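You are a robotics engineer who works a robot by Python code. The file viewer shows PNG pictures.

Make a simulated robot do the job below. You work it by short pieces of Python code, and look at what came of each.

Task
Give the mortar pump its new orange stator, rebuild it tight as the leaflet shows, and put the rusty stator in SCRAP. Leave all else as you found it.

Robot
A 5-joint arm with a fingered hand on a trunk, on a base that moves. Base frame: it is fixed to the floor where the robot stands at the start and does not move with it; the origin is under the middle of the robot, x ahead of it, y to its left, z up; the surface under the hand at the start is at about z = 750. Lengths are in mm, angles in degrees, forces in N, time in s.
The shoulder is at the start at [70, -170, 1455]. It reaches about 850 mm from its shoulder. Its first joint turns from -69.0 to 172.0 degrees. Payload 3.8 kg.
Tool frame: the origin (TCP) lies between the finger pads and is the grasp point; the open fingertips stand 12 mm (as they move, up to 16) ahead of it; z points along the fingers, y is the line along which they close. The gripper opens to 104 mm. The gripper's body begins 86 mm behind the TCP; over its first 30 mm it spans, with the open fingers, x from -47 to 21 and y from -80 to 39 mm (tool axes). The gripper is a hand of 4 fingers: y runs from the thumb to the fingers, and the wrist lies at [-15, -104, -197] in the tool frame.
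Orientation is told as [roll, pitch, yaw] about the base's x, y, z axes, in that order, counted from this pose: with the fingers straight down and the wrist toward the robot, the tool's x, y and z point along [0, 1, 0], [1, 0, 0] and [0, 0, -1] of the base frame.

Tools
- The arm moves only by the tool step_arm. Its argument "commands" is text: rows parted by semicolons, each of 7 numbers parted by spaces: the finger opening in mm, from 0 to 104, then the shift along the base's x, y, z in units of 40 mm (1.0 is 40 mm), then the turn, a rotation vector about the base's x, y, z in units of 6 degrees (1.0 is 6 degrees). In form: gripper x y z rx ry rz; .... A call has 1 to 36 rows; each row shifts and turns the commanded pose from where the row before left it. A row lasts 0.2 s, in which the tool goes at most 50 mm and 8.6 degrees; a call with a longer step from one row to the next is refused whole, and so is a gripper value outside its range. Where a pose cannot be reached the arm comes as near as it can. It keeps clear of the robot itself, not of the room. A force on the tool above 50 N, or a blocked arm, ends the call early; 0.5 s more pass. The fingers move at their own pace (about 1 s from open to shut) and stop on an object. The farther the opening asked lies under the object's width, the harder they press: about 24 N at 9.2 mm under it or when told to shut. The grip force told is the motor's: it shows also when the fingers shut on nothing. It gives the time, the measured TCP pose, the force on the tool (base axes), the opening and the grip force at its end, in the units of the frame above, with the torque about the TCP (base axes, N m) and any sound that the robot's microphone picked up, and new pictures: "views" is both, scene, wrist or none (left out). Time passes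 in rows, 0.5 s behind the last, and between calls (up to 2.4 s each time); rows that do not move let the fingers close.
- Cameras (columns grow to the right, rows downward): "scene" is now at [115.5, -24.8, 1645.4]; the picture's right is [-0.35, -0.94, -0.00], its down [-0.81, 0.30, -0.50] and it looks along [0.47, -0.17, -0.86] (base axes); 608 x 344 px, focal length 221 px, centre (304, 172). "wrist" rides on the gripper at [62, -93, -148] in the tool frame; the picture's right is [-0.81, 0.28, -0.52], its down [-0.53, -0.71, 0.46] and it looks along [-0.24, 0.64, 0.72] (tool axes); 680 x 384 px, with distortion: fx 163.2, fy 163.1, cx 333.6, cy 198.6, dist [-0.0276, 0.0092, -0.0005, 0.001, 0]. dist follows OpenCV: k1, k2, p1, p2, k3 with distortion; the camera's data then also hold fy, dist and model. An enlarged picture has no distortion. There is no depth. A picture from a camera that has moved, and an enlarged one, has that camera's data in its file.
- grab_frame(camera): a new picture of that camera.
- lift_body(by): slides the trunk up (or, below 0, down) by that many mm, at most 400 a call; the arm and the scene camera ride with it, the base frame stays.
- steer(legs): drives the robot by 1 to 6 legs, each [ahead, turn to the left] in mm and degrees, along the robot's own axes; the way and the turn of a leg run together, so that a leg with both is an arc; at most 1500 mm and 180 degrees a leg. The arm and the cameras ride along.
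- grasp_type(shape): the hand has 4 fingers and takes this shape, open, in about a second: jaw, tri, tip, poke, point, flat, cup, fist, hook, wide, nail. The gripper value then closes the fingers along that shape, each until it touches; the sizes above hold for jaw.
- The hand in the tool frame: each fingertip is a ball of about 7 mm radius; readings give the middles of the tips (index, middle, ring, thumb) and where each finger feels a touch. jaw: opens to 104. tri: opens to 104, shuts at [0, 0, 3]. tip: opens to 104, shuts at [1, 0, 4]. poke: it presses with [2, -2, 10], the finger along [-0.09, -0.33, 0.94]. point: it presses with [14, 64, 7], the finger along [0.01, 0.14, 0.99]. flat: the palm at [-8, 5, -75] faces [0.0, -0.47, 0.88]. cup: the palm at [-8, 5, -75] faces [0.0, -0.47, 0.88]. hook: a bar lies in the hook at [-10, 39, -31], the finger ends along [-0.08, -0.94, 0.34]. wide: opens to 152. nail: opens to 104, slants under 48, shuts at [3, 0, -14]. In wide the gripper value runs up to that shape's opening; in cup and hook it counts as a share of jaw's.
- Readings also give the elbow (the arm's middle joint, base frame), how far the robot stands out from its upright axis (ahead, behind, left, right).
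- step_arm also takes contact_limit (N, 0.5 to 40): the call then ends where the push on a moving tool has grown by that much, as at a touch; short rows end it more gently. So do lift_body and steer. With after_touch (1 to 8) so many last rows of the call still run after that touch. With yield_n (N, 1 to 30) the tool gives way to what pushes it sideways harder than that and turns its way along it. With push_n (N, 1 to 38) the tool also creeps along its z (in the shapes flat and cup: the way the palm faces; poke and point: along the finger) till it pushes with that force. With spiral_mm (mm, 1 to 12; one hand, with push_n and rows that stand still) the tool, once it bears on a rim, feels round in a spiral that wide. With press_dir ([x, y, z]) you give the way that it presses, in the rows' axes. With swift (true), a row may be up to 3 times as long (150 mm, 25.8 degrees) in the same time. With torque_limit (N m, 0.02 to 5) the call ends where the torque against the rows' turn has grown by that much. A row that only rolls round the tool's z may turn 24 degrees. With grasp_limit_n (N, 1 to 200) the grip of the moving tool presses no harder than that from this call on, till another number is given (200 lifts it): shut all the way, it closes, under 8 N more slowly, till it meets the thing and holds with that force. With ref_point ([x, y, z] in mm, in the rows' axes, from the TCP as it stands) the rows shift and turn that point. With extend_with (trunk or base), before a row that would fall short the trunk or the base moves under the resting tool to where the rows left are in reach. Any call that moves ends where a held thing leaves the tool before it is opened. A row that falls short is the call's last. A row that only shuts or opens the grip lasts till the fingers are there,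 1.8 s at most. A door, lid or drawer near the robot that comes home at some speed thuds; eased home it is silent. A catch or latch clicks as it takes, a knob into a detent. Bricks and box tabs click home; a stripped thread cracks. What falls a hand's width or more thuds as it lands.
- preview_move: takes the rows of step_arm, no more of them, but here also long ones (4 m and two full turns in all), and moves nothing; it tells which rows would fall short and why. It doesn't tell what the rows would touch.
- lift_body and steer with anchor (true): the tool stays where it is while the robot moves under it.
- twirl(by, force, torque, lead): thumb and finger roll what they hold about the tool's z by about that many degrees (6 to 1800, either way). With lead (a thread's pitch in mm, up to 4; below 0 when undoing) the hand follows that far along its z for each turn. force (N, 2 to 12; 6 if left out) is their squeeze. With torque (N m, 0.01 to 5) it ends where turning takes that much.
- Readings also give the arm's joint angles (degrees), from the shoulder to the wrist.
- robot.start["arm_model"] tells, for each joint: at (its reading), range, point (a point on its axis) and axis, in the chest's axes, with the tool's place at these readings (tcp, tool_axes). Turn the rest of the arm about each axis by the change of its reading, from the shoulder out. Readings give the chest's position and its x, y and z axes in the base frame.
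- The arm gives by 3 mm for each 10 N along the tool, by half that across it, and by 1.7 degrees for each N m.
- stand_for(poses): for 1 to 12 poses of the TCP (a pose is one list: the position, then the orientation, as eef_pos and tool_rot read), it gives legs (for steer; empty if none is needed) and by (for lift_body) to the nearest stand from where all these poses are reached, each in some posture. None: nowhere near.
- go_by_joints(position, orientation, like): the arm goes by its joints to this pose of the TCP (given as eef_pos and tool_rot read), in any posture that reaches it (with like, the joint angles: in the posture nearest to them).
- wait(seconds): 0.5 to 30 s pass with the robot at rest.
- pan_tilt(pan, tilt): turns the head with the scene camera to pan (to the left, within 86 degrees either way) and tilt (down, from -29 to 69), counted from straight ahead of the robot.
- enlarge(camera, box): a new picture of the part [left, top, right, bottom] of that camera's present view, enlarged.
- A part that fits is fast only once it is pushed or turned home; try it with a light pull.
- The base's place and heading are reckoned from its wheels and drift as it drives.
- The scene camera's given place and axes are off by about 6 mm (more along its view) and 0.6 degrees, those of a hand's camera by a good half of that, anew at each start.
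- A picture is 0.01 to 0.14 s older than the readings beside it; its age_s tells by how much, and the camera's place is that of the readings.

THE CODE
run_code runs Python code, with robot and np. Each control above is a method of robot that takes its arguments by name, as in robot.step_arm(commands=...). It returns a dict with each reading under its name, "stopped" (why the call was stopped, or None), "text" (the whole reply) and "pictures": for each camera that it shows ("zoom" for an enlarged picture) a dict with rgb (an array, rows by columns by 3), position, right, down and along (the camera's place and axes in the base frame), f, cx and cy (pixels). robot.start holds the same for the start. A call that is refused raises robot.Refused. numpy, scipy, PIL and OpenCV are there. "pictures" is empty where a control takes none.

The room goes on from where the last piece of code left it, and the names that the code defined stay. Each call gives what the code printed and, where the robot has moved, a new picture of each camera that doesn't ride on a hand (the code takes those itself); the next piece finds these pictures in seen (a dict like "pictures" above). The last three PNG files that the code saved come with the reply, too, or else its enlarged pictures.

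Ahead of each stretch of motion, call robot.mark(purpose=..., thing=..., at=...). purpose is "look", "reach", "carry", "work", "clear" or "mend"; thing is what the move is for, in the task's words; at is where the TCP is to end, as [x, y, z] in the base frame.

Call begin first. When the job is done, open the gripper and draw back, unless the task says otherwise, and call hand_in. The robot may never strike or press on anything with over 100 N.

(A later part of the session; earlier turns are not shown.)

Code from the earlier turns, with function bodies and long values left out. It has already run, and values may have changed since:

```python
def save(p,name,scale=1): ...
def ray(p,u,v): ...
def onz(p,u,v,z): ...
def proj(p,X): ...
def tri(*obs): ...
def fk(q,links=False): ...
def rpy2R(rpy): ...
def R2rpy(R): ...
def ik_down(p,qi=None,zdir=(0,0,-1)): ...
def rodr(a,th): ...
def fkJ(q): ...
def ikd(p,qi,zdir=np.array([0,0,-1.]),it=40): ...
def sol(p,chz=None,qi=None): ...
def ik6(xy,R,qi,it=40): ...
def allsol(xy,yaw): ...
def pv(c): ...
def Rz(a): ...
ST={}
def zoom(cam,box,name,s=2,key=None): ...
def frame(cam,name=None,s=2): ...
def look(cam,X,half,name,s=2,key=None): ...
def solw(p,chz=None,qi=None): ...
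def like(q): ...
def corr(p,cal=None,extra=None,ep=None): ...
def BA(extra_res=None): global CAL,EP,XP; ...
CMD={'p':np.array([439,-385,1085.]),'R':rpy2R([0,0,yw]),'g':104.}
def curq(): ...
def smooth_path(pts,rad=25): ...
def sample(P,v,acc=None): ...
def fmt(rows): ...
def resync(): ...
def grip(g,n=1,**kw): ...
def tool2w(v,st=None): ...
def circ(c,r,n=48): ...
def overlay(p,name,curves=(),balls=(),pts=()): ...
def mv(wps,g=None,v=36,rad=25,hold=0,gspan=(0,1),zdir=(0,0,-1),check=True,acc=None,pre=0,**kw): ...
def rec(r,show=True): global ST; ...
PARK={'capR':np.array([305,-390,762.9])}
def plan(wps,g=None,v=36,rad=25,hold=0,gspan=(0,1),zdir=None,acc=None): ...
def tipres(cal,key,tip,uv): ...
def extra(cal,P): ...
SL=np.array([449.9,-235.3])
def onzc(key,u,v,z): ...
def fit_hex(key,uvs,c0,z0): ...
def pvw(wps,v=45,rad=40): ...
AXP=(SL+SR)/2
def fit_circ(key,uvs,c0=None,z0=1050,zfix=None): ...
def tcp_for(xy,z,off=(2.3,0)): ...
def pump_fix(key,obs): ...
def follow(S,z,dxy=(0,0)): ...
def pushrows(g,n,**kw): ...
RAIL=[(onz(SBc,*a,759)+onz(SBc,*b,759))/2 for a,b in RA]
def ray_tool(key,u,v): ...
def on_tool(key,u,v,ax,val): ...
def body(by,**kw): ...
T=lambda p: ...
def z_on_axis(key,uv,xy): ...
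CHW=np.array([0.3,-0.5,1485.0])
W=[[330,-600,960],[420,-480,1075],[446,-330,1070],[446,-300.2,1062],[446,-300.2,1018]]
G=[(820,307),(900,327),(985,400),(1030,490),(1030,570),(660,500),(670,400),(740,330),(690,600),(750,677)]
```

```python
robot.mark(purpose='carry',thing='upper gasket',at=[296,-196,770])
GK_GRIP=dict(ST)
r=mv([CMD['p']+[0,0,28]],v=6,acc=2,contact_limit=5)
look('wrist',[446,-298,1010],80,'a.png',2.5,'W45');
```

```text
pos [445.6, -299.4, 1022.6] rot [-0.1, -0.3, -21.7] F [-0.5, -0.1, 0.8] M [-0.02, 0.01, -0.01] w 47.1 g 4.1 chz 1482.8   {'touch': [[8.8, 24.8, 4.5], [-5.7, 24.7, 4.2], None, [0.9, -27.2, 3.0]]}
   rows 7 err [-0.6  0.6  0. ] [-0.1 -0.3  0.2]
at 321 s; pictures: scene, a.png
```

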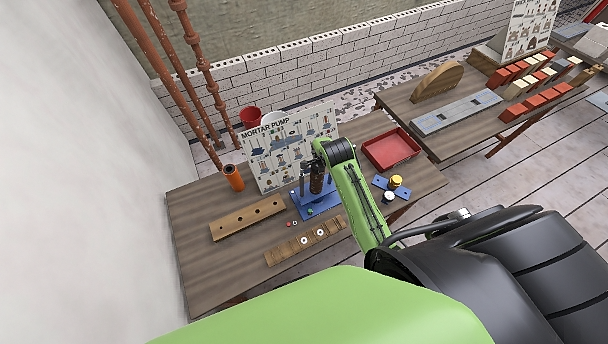

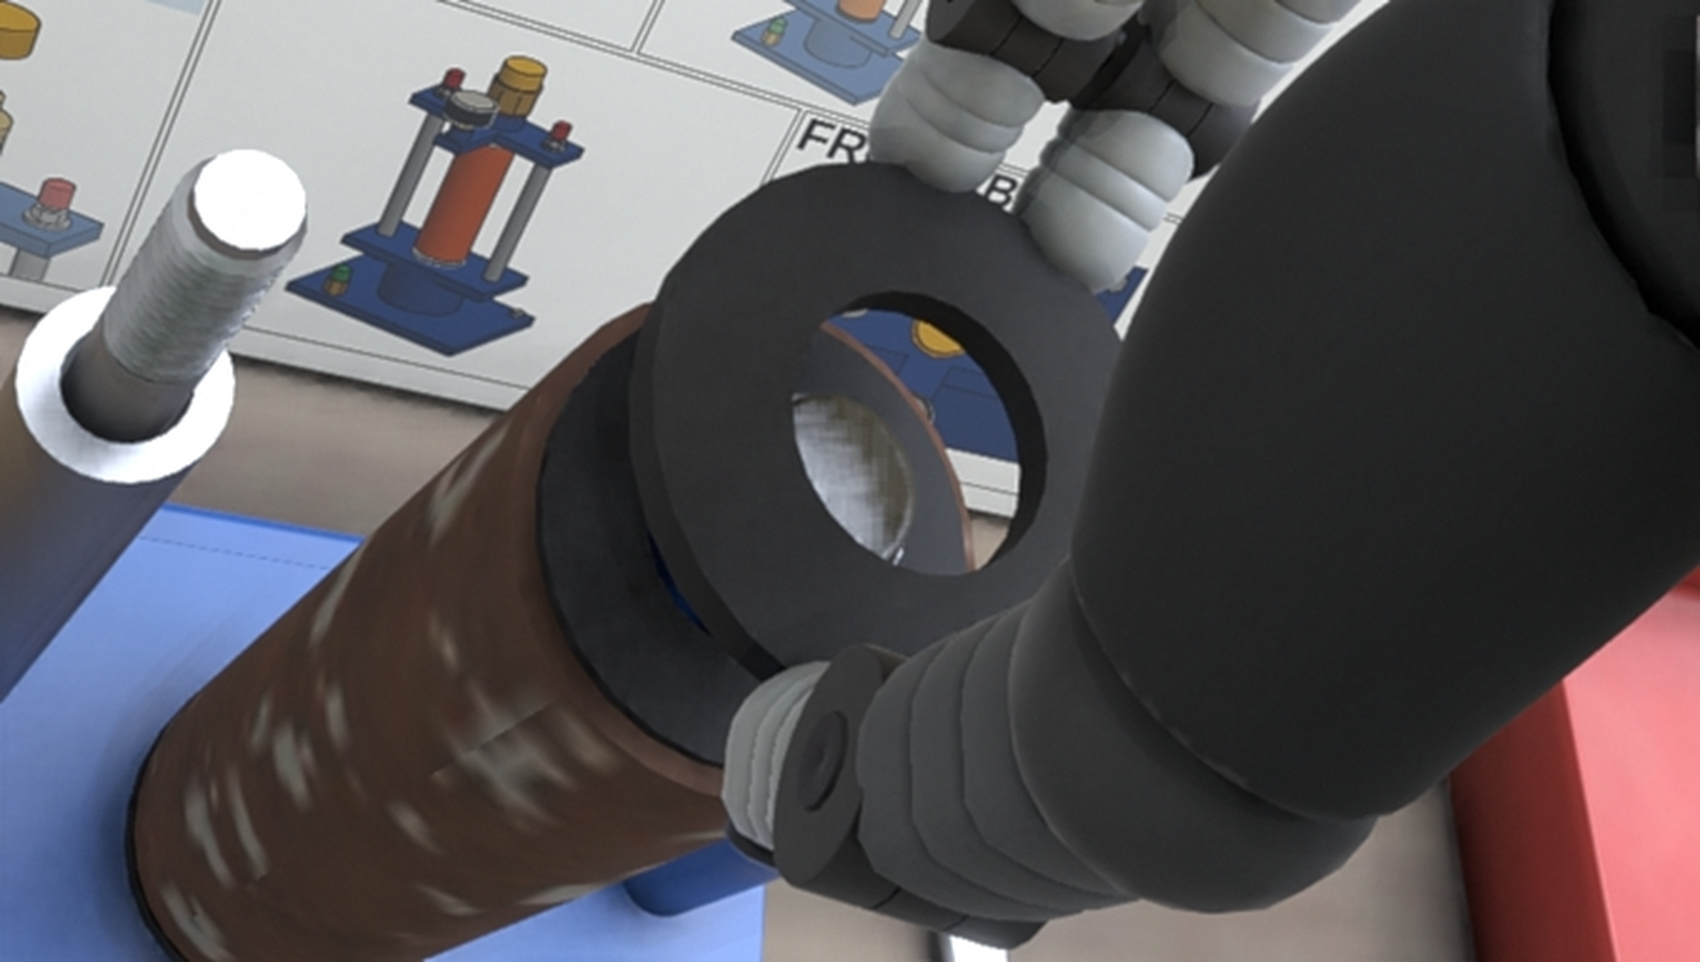

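```python
gk=(RAIL[4]+RAIL[5])[:2]/2+[1.5,0]
W=[[440,-300,1030],[352,-300,1028],[335,-290,850],[312,-225,795],[*gk,788],[*gk,779]]
print(pvw(W,38,40))
r=mv(W,v=38,rad=40)
r=mv([[*gk,764]],v=2,acc=2,contact_limit=2)
PARK['gasket']=CMD['p'].copy();PARK['gasket_m']=np.array(ST['eef_pos'])
look('wrist',[*gk,766],80,'a.png',2.5,'W46');
```

```text
ok
pos [296.9, -195.0, 779.1] rot [0.1, 0.0, -8.6] F [-0.5, 0.0, 0.3] M [0.01, 0.01, -0.01] w 47.0 g 3.9 chz 1481.2   {'touch': [[10.0, 25.5, 4.5], [-6.1, 24.5, 3.8], None, [1.2, -26.9, 2.5]]}
   rows 13 err [-0.3  0.6  0.1] [ 0.1 -0.  -0. ]
pos [297.6, -195.8, 774.0] rot [0.1, 0.0, -8.6] F [1.2, -0.1, 0.8] M [-0.03, -0.01, 0.03] w 47.0 g 4.2 chz 1481.2 STOP: stopped in row 5: the force on the tool changed by as much as was asked; the commanded pose now lies on the row's line, as far along as the tool got {'touch': [[9.0, 24.8, 4.4], [-6.9, 25.9, 5.6], None, [1.2, -26.5, 2.3]]}
at 325 s; pictures: scene, a.png
```

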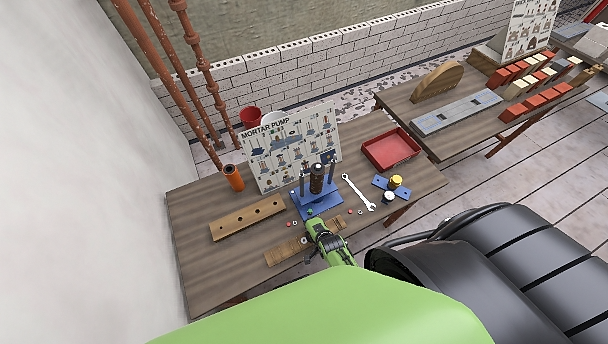

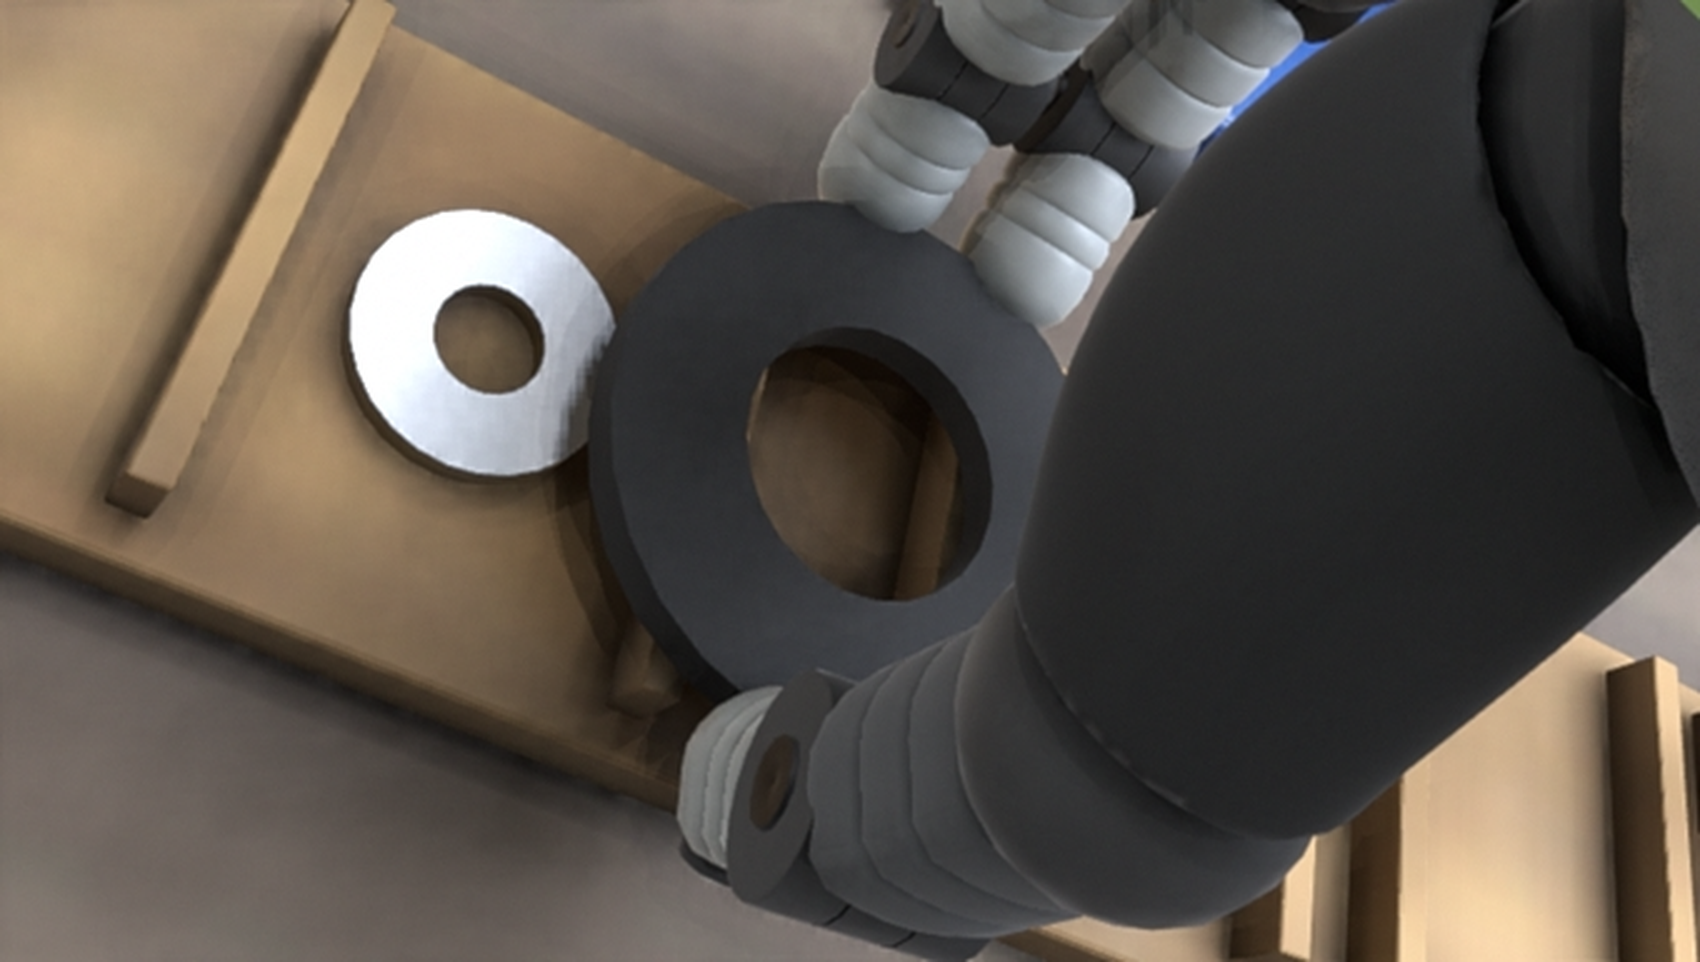

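```python
robot.mark(purpose='clear',thing='upper gasket',at=[297,-196,795])
grip(68,2)
look('wrist',[*gk,768],80,'b.png',2,'W47')
robot.mark(purpose='reach',thing='rusty stator',at=[446,-300,970])
W=[[*gk,790],[312,-225,800],[335,-290,850],[352,-300,1035],[446,-300.2,1040],[446,-300.2,1010]]
r=mv(W,v=42,rad=35)
look('wrist',[446,-298,990],80,'a.png',2,'W48')
r=mv([[446.2,-300.0,970]],v=10,acc=5,contact_limit=4)
r=grip(0,3,grasp_limit_n=200)
ST_GRIP=dict(ST)
```

```text
pos [297.7, -196.1, 773.9] rot [0.1, 0.0, -8.6] F [-0.1, -0.2, -0.2] M [0.01, 0.01, 0.01] w 69.8 g 0.2 chz 1481.2   {'mean force': [0.35, 0.07, 0.24]}
   tips [[8.1, 41.0, 4.3], [-9.0, 40.9, 4.0], [-24.9, -6.5, -55.7], [0.4, -42.2, 3.1]]
pos [445.4, -300.8, 1010.4] rot [-0.2, 0.0, -21.6] F [-0.7, -0.2, 0.5] M [0.0, 0.0, -0.01] w 69.7 g 0.0 chz 1483.1   
   rows 13 err [-0.6 -0.6  0.4] [-0.2  0.   0. ]
pos [445.4, -299.1, 970.1] rot [0.0, 0.0, -20.7] F [0.7, 0.4, 0.5] M [-0.01, -0.01, 0.01] w 69.7 g 0.0 chz 1483.1   
   rows 6 err [-0.8  0.9  0.1] [-0.   0.  -0.1]
pos [445.4, -299.5, 969.7] rot [0.0, 0.0, -20.7] F [-1.0, -0.1, 0.3] M [-0.01, -0.05, 0.0] w 41.5 g 24.1 chz 1483.1   {'mean force': [0.38, -0.23, 0.15], 'touch': [[8.3, 25.3, 4.4], [-6.5, 24.4, 3.8], None, [-0.5, -26.9, 3.1]]}
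   tips [[9.2, 30.4, 3.5], [-9.1, 29.4, 4.4], [-25.3, -6.4, -63.2], [0.7, -31.0, 3.0]]
at 334 s; pictures: scene, b.png, a.png
```

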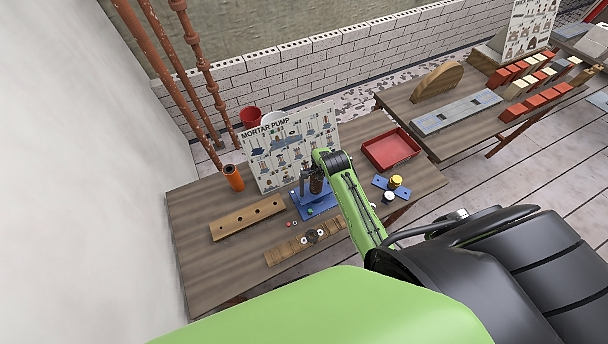

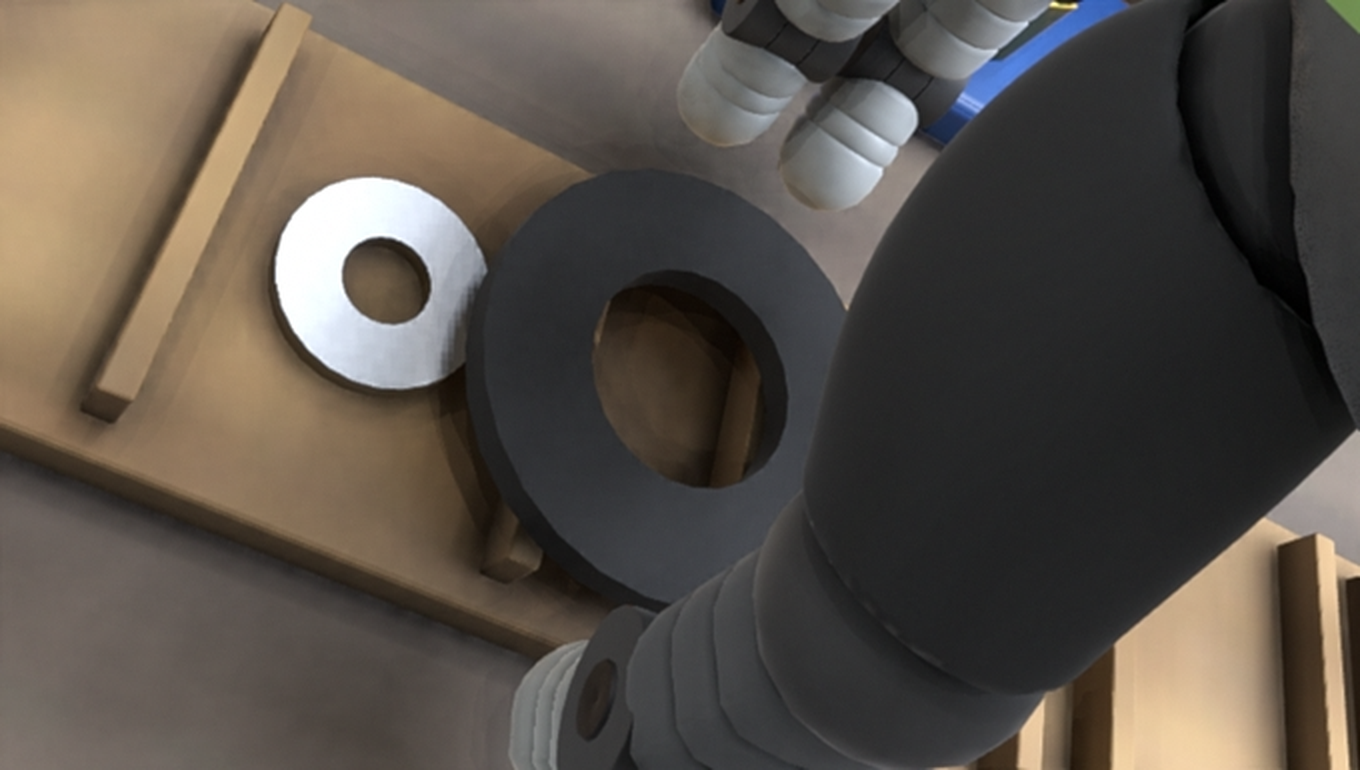

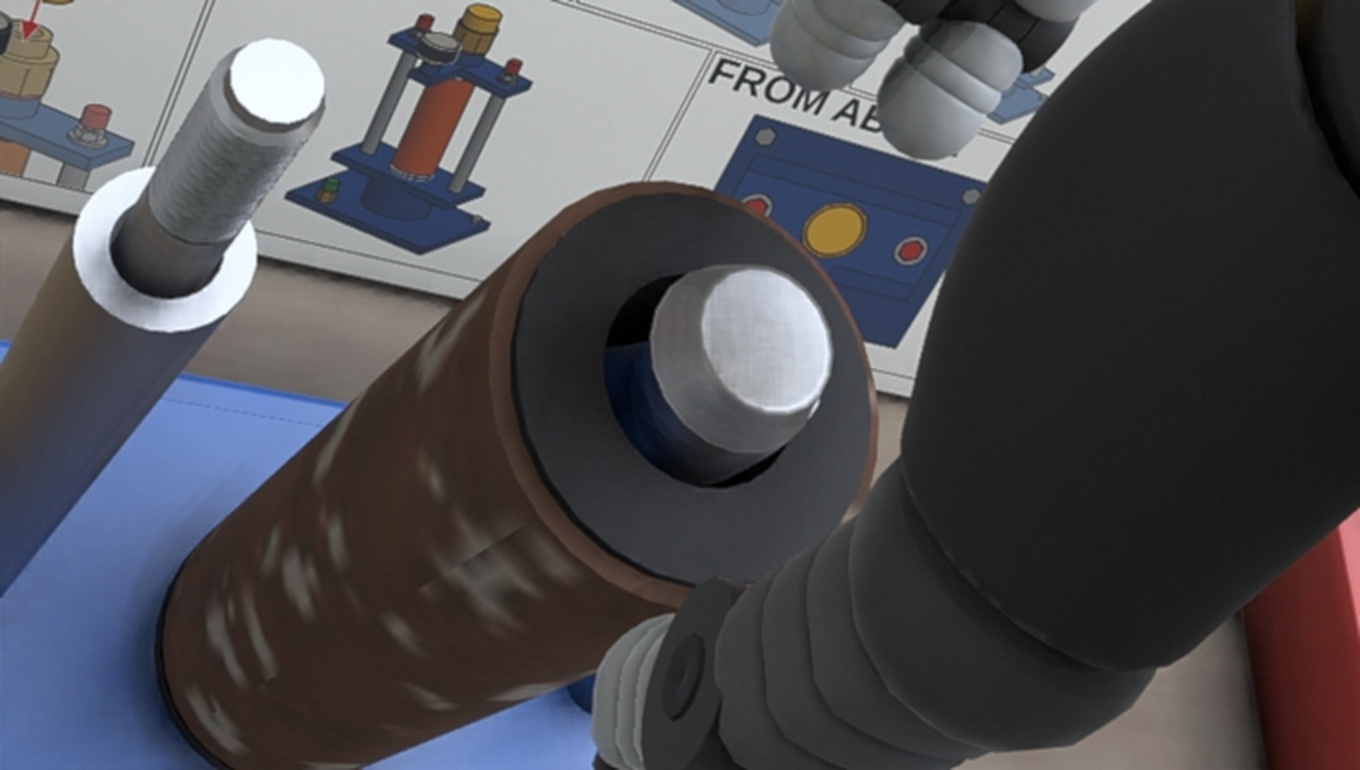

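```python
robot.mark(purpose='carry',thing='rusty stator',at=[460,-710,900])
look('wrist',[446,-298,930],170,'a.png',2,'W49')
r=mv([CMD['p']+[0,0,25]],v=5,acc=2,contact_limit=25,hold=2)
look('wrist',[446,-298,930],170,'b.png',2,'W50')
look('scene',[446,-298,860],130,'c.png',2,'S12');
```

```text
pos [446.1, -301.0, 994.8] rot [-0.1, 0.1, -21.2] F [0.3, 0.3, -7.5] M [-0.01, 0.0, -0.03] w 40.7 g 23.5 chz 1483.9   {'mean force': [-0.17, 0.15, -8.47], 'touch': [[8.2, 24.8, 4.6], [-7.1, 25.0, 4.3], None, [1.4, -25.9, 2.9]]}
   rows 9 err [-0.1 -1.  -0.2] [-0.1  0.1  0. ]
at 336 s; pictures: scene, a.png, b.png, c.png
```

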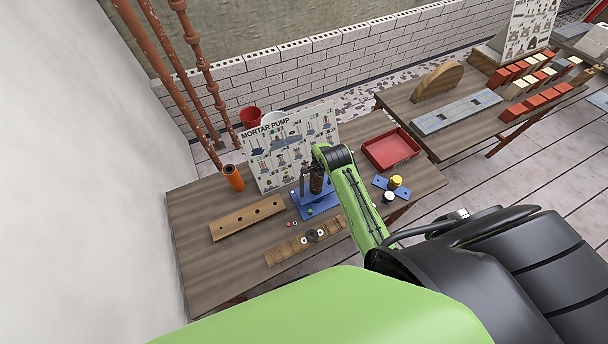

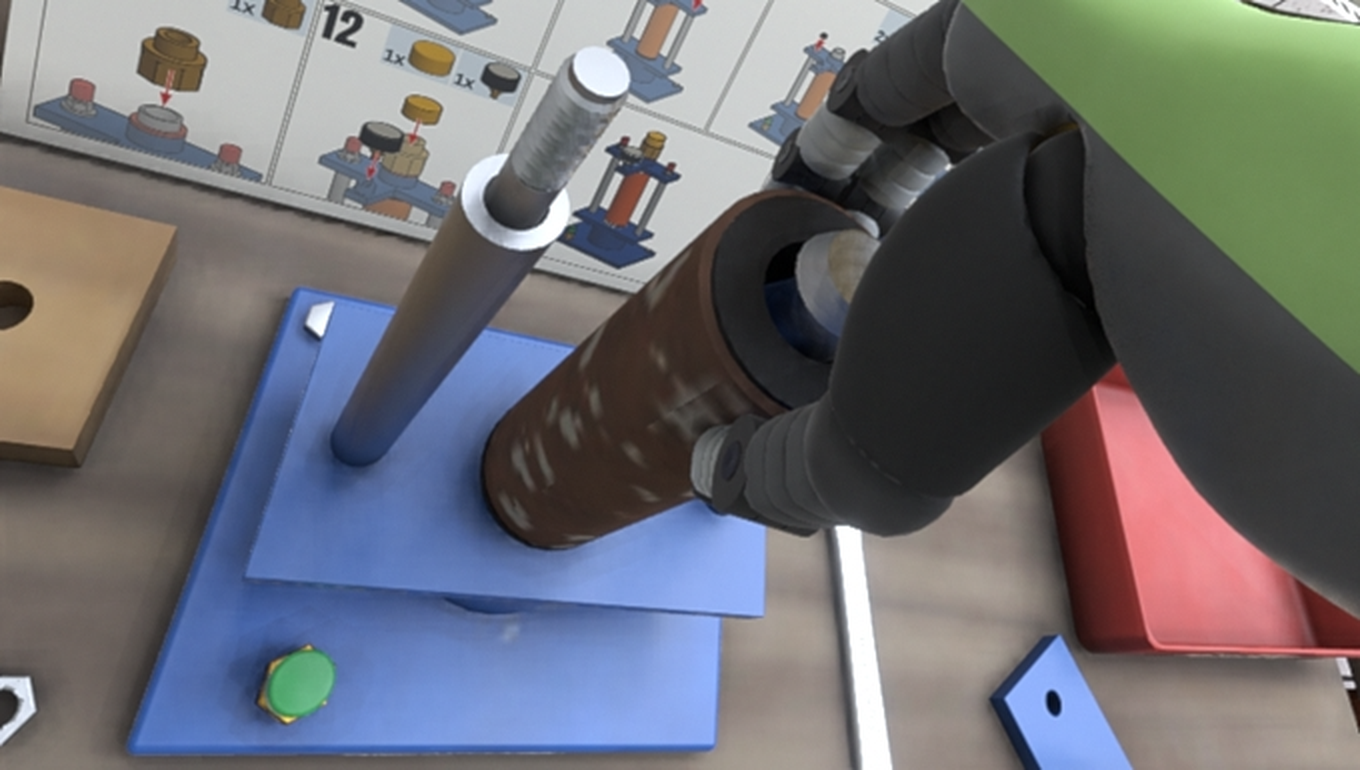

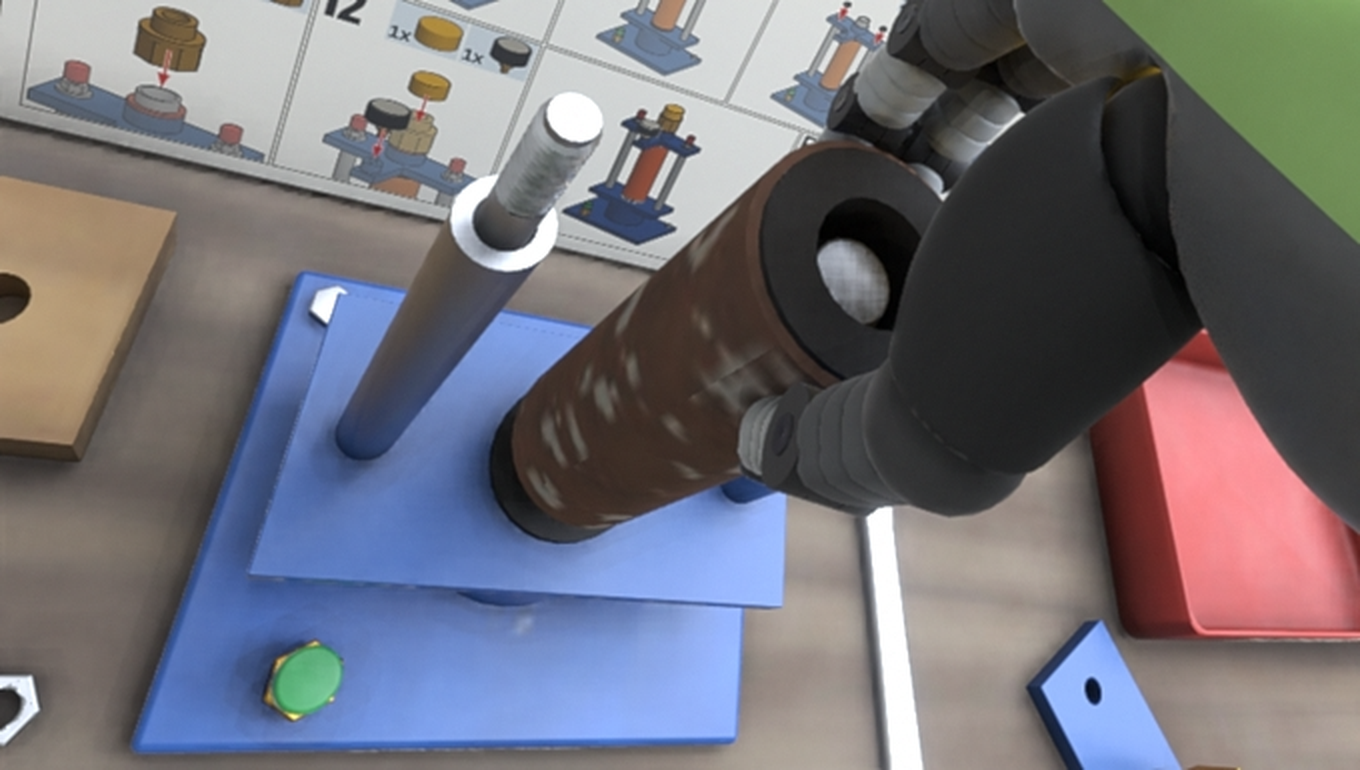

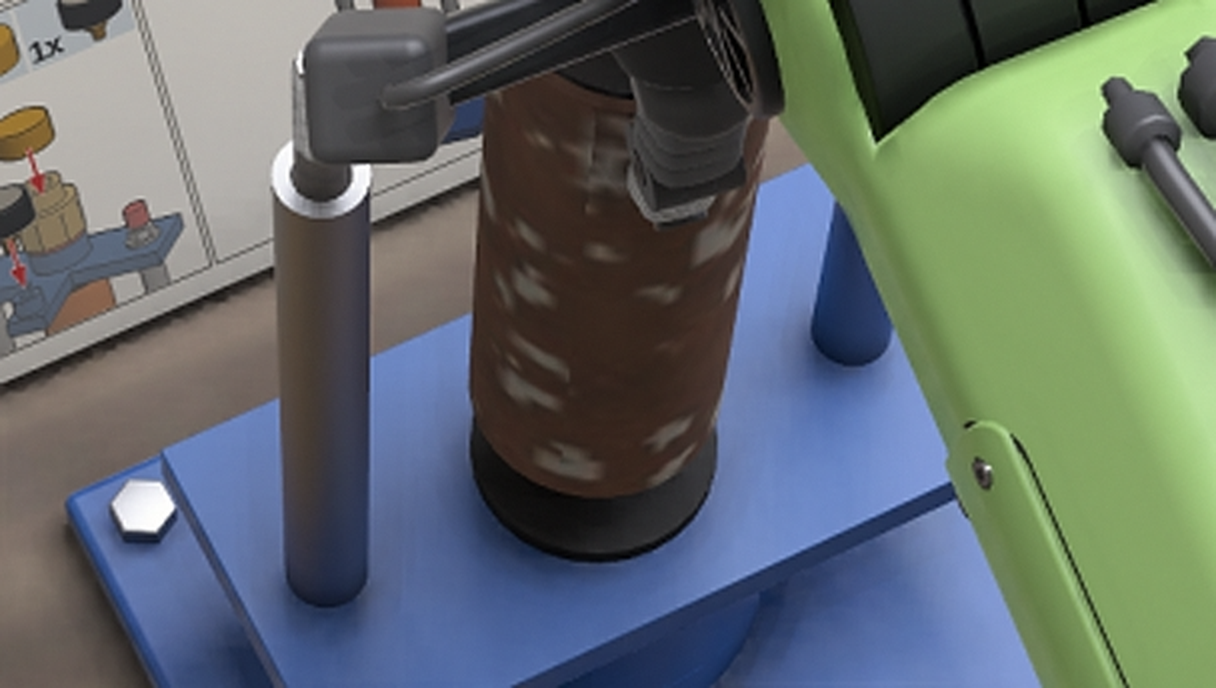

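```python
r=mv([[446.0,-299.6,1010],[446.0,-299.6,1186]],v=14,acc=4,rad=5,hold=2)
look('wrist',[446,-298,1020],170,'a.png',2,'W51')
look('scene',[446,-298,940],200,'b.png',2.5,'S13')
W=[[448,-420,1186],[455,-600,1170],[455,-705,1100]]
print(pvw(W,34,60),solw(W[-1]))
```

```text
pos [444.3, -299.4, 1184.2] rot [-0.1, 0.1, -26.1] F [-0.9, -0.2, -8.6] M [-0.03, 0.0, -0.02] w 40.6 g 24.1 chz 1483.9   {'mean force': [-0.21, -0.13, -7.91], 'touch': [[8.4, 25.1, 3.5], [-6.9, 25.4, 4.1], None, [0.7, -25.7, 3.6]]}
   rows 19 err [-1.7  0.2 -1.8] [-0.1  0.1  0.1]
ok (array([ 43.2,  38.4,  42.5, -66.3,  48.8]), np.float64(0.00024106347637931015), np.float64(-80.72718120033676))
at 340 s; pictures: scene, a.png, b.png
```

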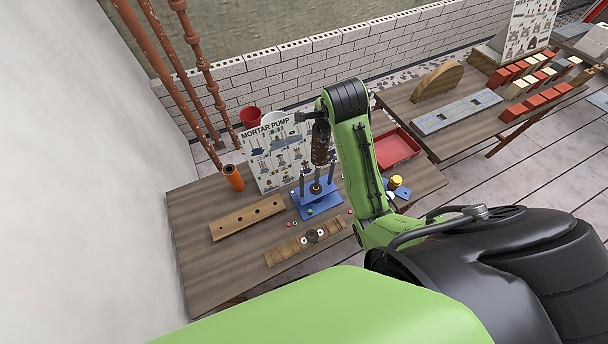

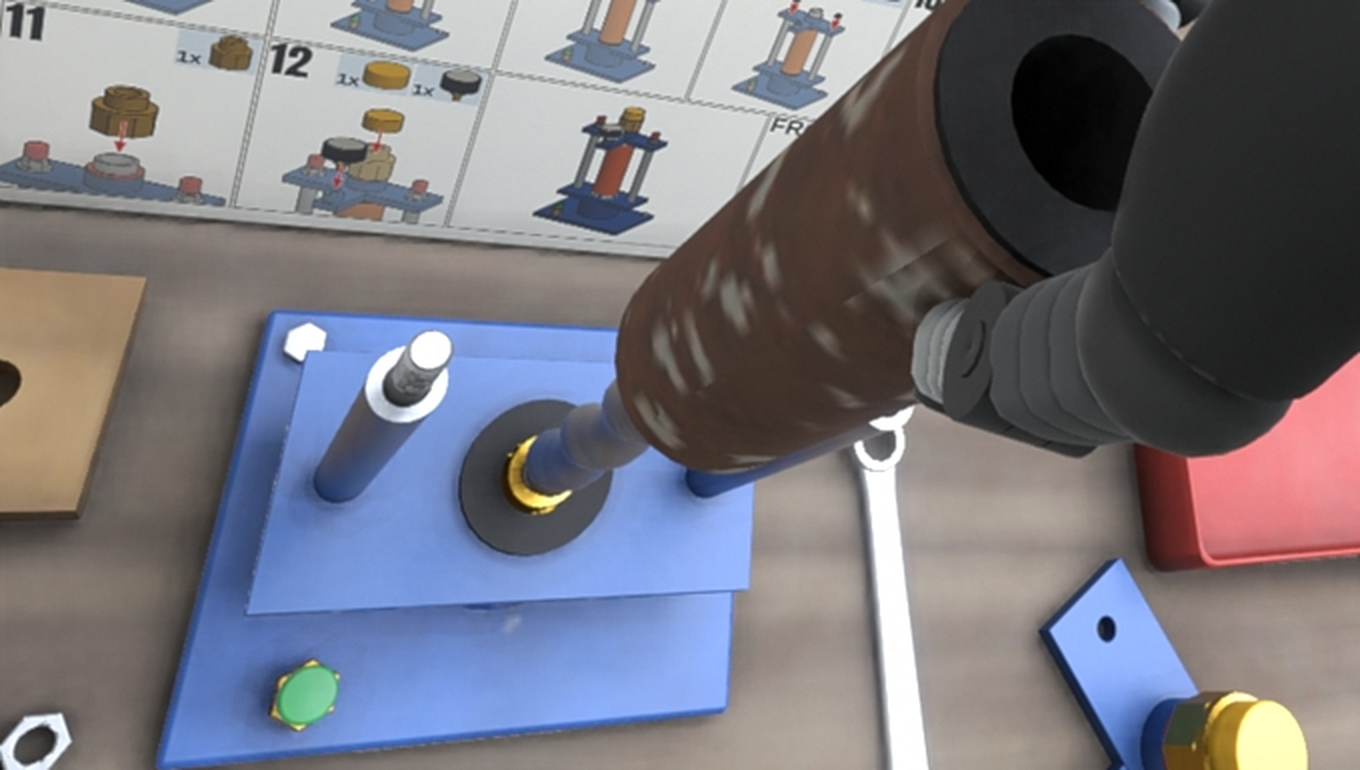

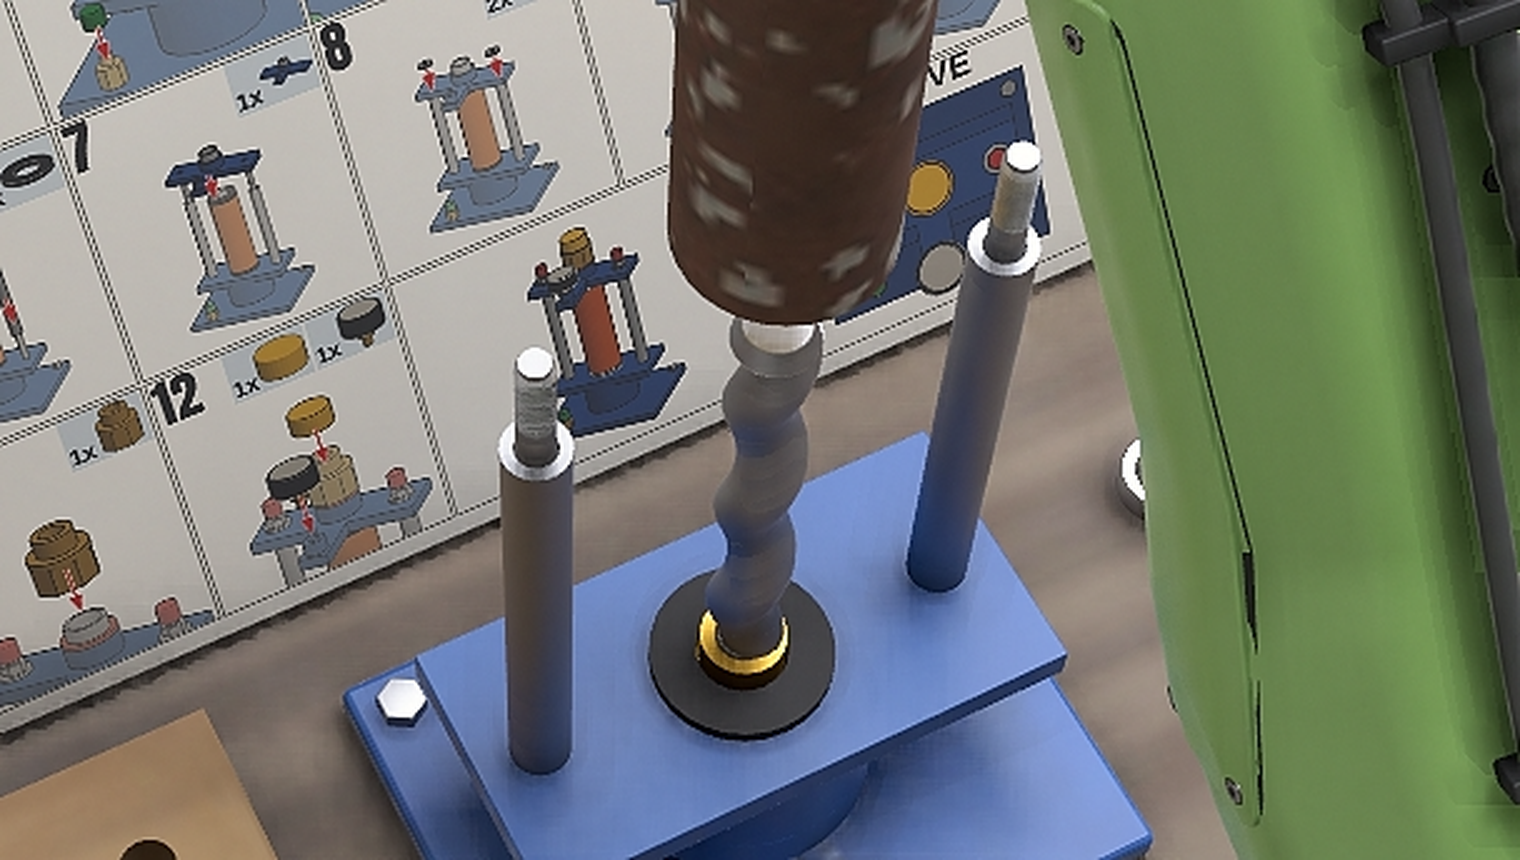

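```python
r=mv(W,v=32,rad=60,acc=8)
r=body(-165)
look('wrist',[455,-705,800],220,'a.png',2,'W52')
look('scene',[455,-705,800],220,'b.png',2,'S14');
```

```text
pos [455.9, -705.4, 1100.8] rot [0.0, -0.2, -80.9] F [0.1, 0.4, -8.9] M [-0.02, 0.03, -0.03] w 40.3 g 23.5 chz 1483.9   {'touch': [[9.3, 25.1, 4.5], [-7.1, 25.3, 3.9], None, [0.6, -26.0, 3.4]]}
   rows 17 err [ 0.9 -0.4  0.8] [-0.  -0.2 -0.2]
pos [456.2, -704.9, 937.2] rot [0.1, -0.2, -80.9] F [0.2, 0.1, -8.1] M [0.01, 0.01, -0.01] w 40.3 g 24.0 chz 1318.0   {'touch': [[8.0, 25.9, 4.3], [-8.3, 24.1, 4.1], None, [-1.3, -26.5, 2.6]]}
   chest model 1320.0 travel [-771.0, 169.0] err [1.2 0.1 2.2]
at 348 s; pictures: scene, a.png, b.png
```

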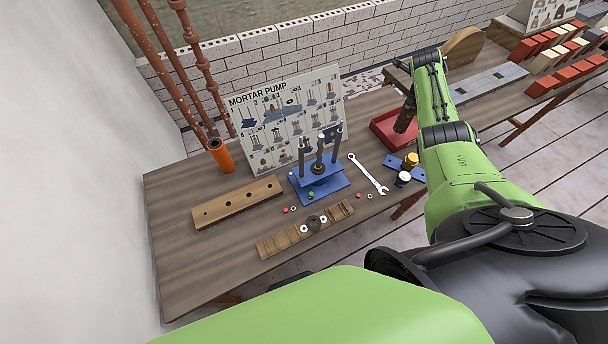

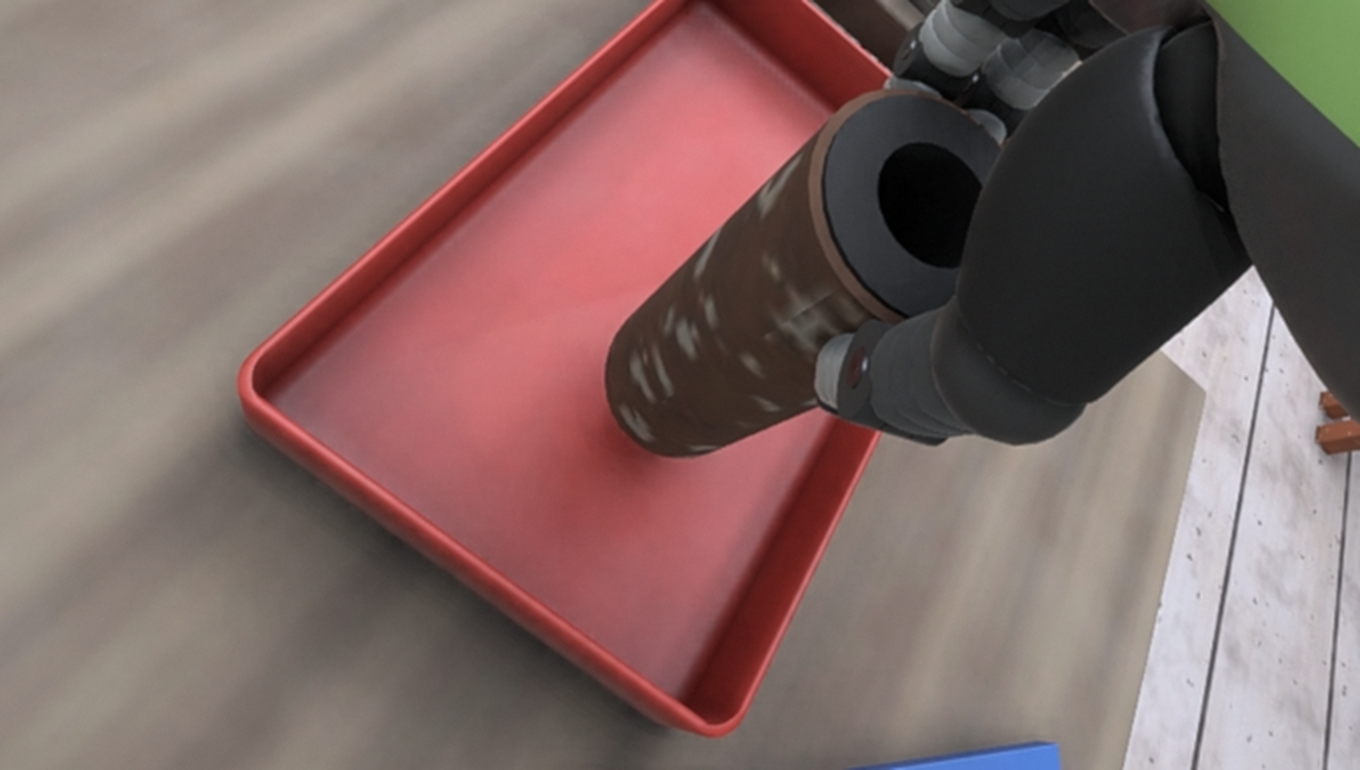

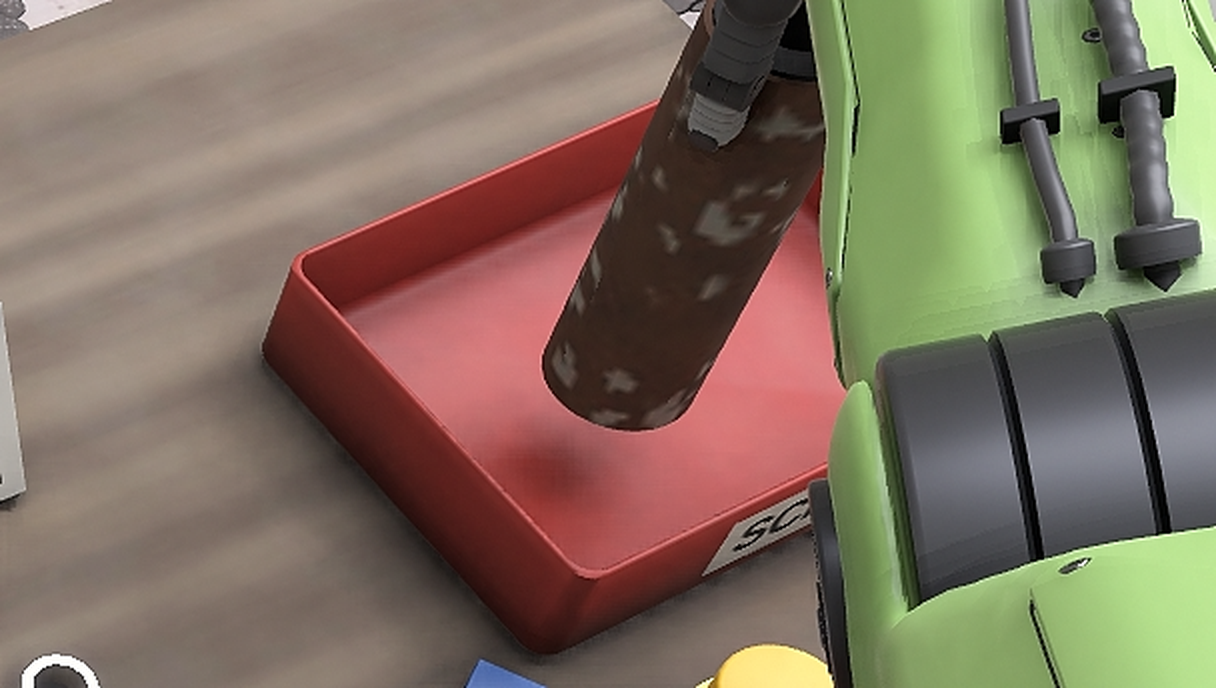

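```python
r=body(-32)
r=mv([CMD['p']+[0,0,-16]],v=2,acc=2,contact_limit=8)
r=rec(robot.wait(seconds=0.5))
look('wrist',[455,-705,830],200,'a.png',2,'W53');
```

```text
pos [456.0, -705.4, 904.1] rot [0.0, -0.1, -80.9] F [0.9, -1.6, -7.6] M [0.03, -0.01, 0.04] w 40.3 g 23.8 chz 1287.9   {'touch': [[8.0, 24.8, 3.6], [-8.0, 24.1, 4.3], None, [-1.1, -26.8, 3.1]]}
   chest model 1288.0 travel [-739.0, 201.0] err [ 1.  -0.4  1.1]
pos [455.4, -705.1, 899.0] rot [-0.1, 0.0, -80.2] F [-0.1, 0.4, -5.8] M [-0.04, -0.02, 0.0] w 39.7 g 23.8 chz 1287.8 STOP: stopped in row 6: the force on the tool changed by as much as was asked; the commanded pose now lies on the row's line, as far along as the tool got {'touch': [[8.5, 25.3, 4.4], [-8.8, 24.6, 4.0], None, [0.1, -27.4, 3.3]]}
pos [455.5, -705.5, 899.0] rot [-0.1, 0.0, -80.2] F [-0.8, 0.0, -5.5] M [0.05, 0.0, 0.0] w 39.7 g 24.4 chz 1287.9   {'mean force': [-0.29, -0.57, -5.51], 'touch': [[7.7, 24.5, 3.9], [-7.8, 24.3, 3.2], None, [-0.2, -26.8, 3.0]]}
at 351 s; pictures: scene, a.png
```

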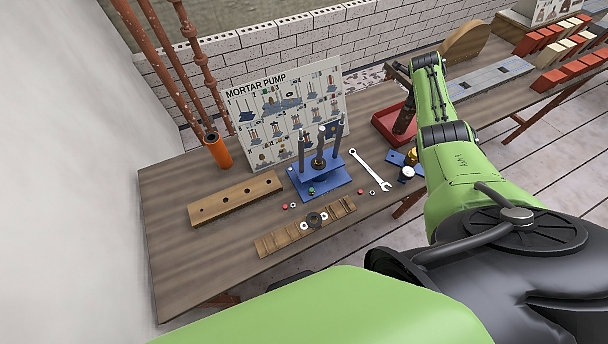

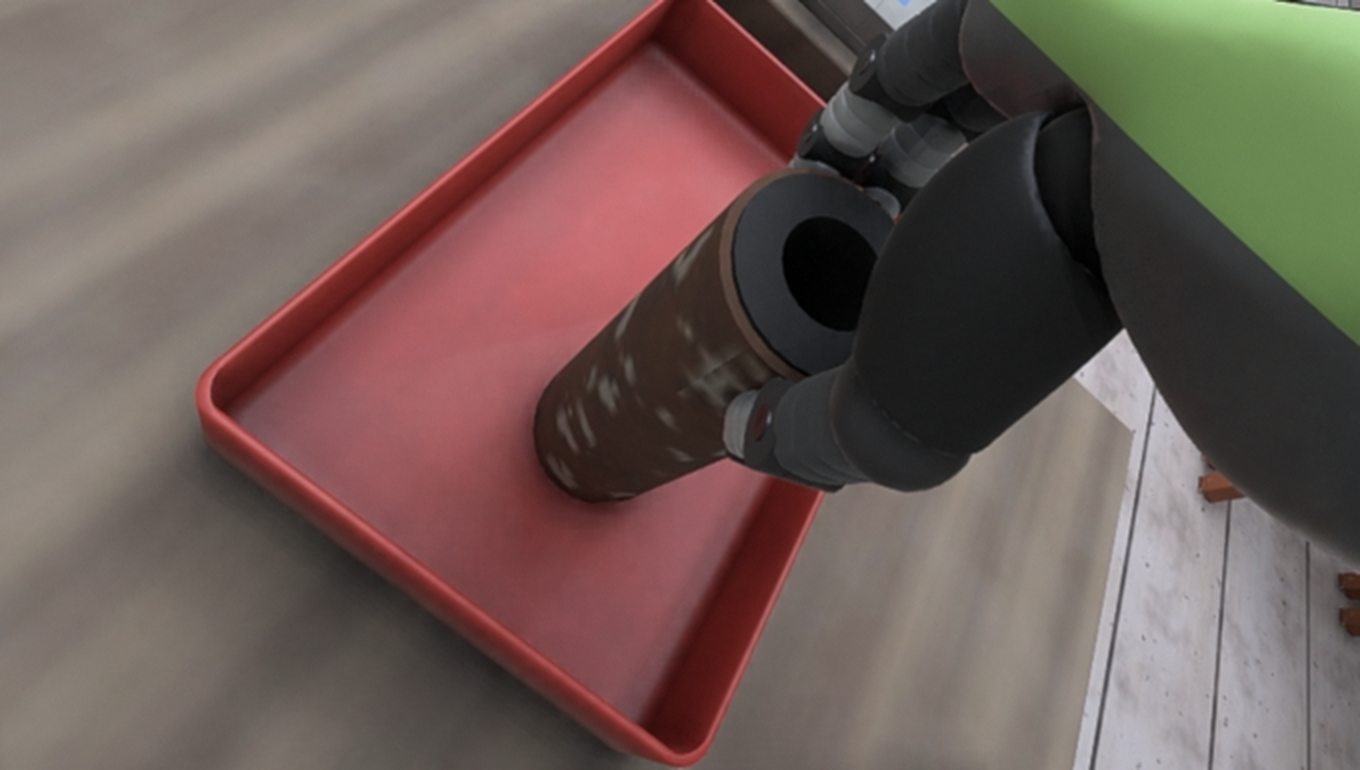

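```python
r=mv([CMD['p']+[0,0,-1.8]],v=2,acc=2)
robot.mark(purpose='clear',thing='rusty stator',at=[455,-705,1000])
r=grip(72,3)
r=body(110)
look('scene',[600,-120,900],260,'a.png',2.5,'S15')
look('scene',[455,-705,830],220,'b.png',2,'S16');
```

```text
pos [455.1, -705.1, 898.7] rot [-0.2, 0.1, -80.0] F [0.1, -0.9, -3.4] M [0.0, -0.01, -0.02] w 39.7 g 24.0 chz 1287.8   {'touch': [[8.8, 25.4, 3.7], [-7.8, 23.6, 4.0], None, [0.2, -27.1, 2.8]]}
   rows 1 err [ 0.1 -0.1  1.5] [-0.2  0.1  0.3]
pos [454.2, -706.7, 898.0] rot [-0.2, 0.1, -79.9] F [0.2, 0.1, -0.3] M [0.02, -0.04, 0.01] w 72.5 g 0.1 chz 1287.8   {'mean force': [-0.15, -0.3, -1.03]}
   tips [[9.4, 41.5, 3.9], [-9.3, 42.9, 4.4], [-24.6, -6.6, -54.6], [0.0, -44.7, 3.9]]
pos [456.1, -706.6, 1006.2] rot [-0.2, 0.2, -79.9] F [0.1, -0.3, -0.9] M [-0.02, 0.02, 0.02] w 72.5 g 0.0 chz 1396.1   
   chest model 1398.0 travel [-850.0, 90.0] err [ 1.1 -1.6 -1. ]
at 356 s; pictures: scene, a.png, b.png
```

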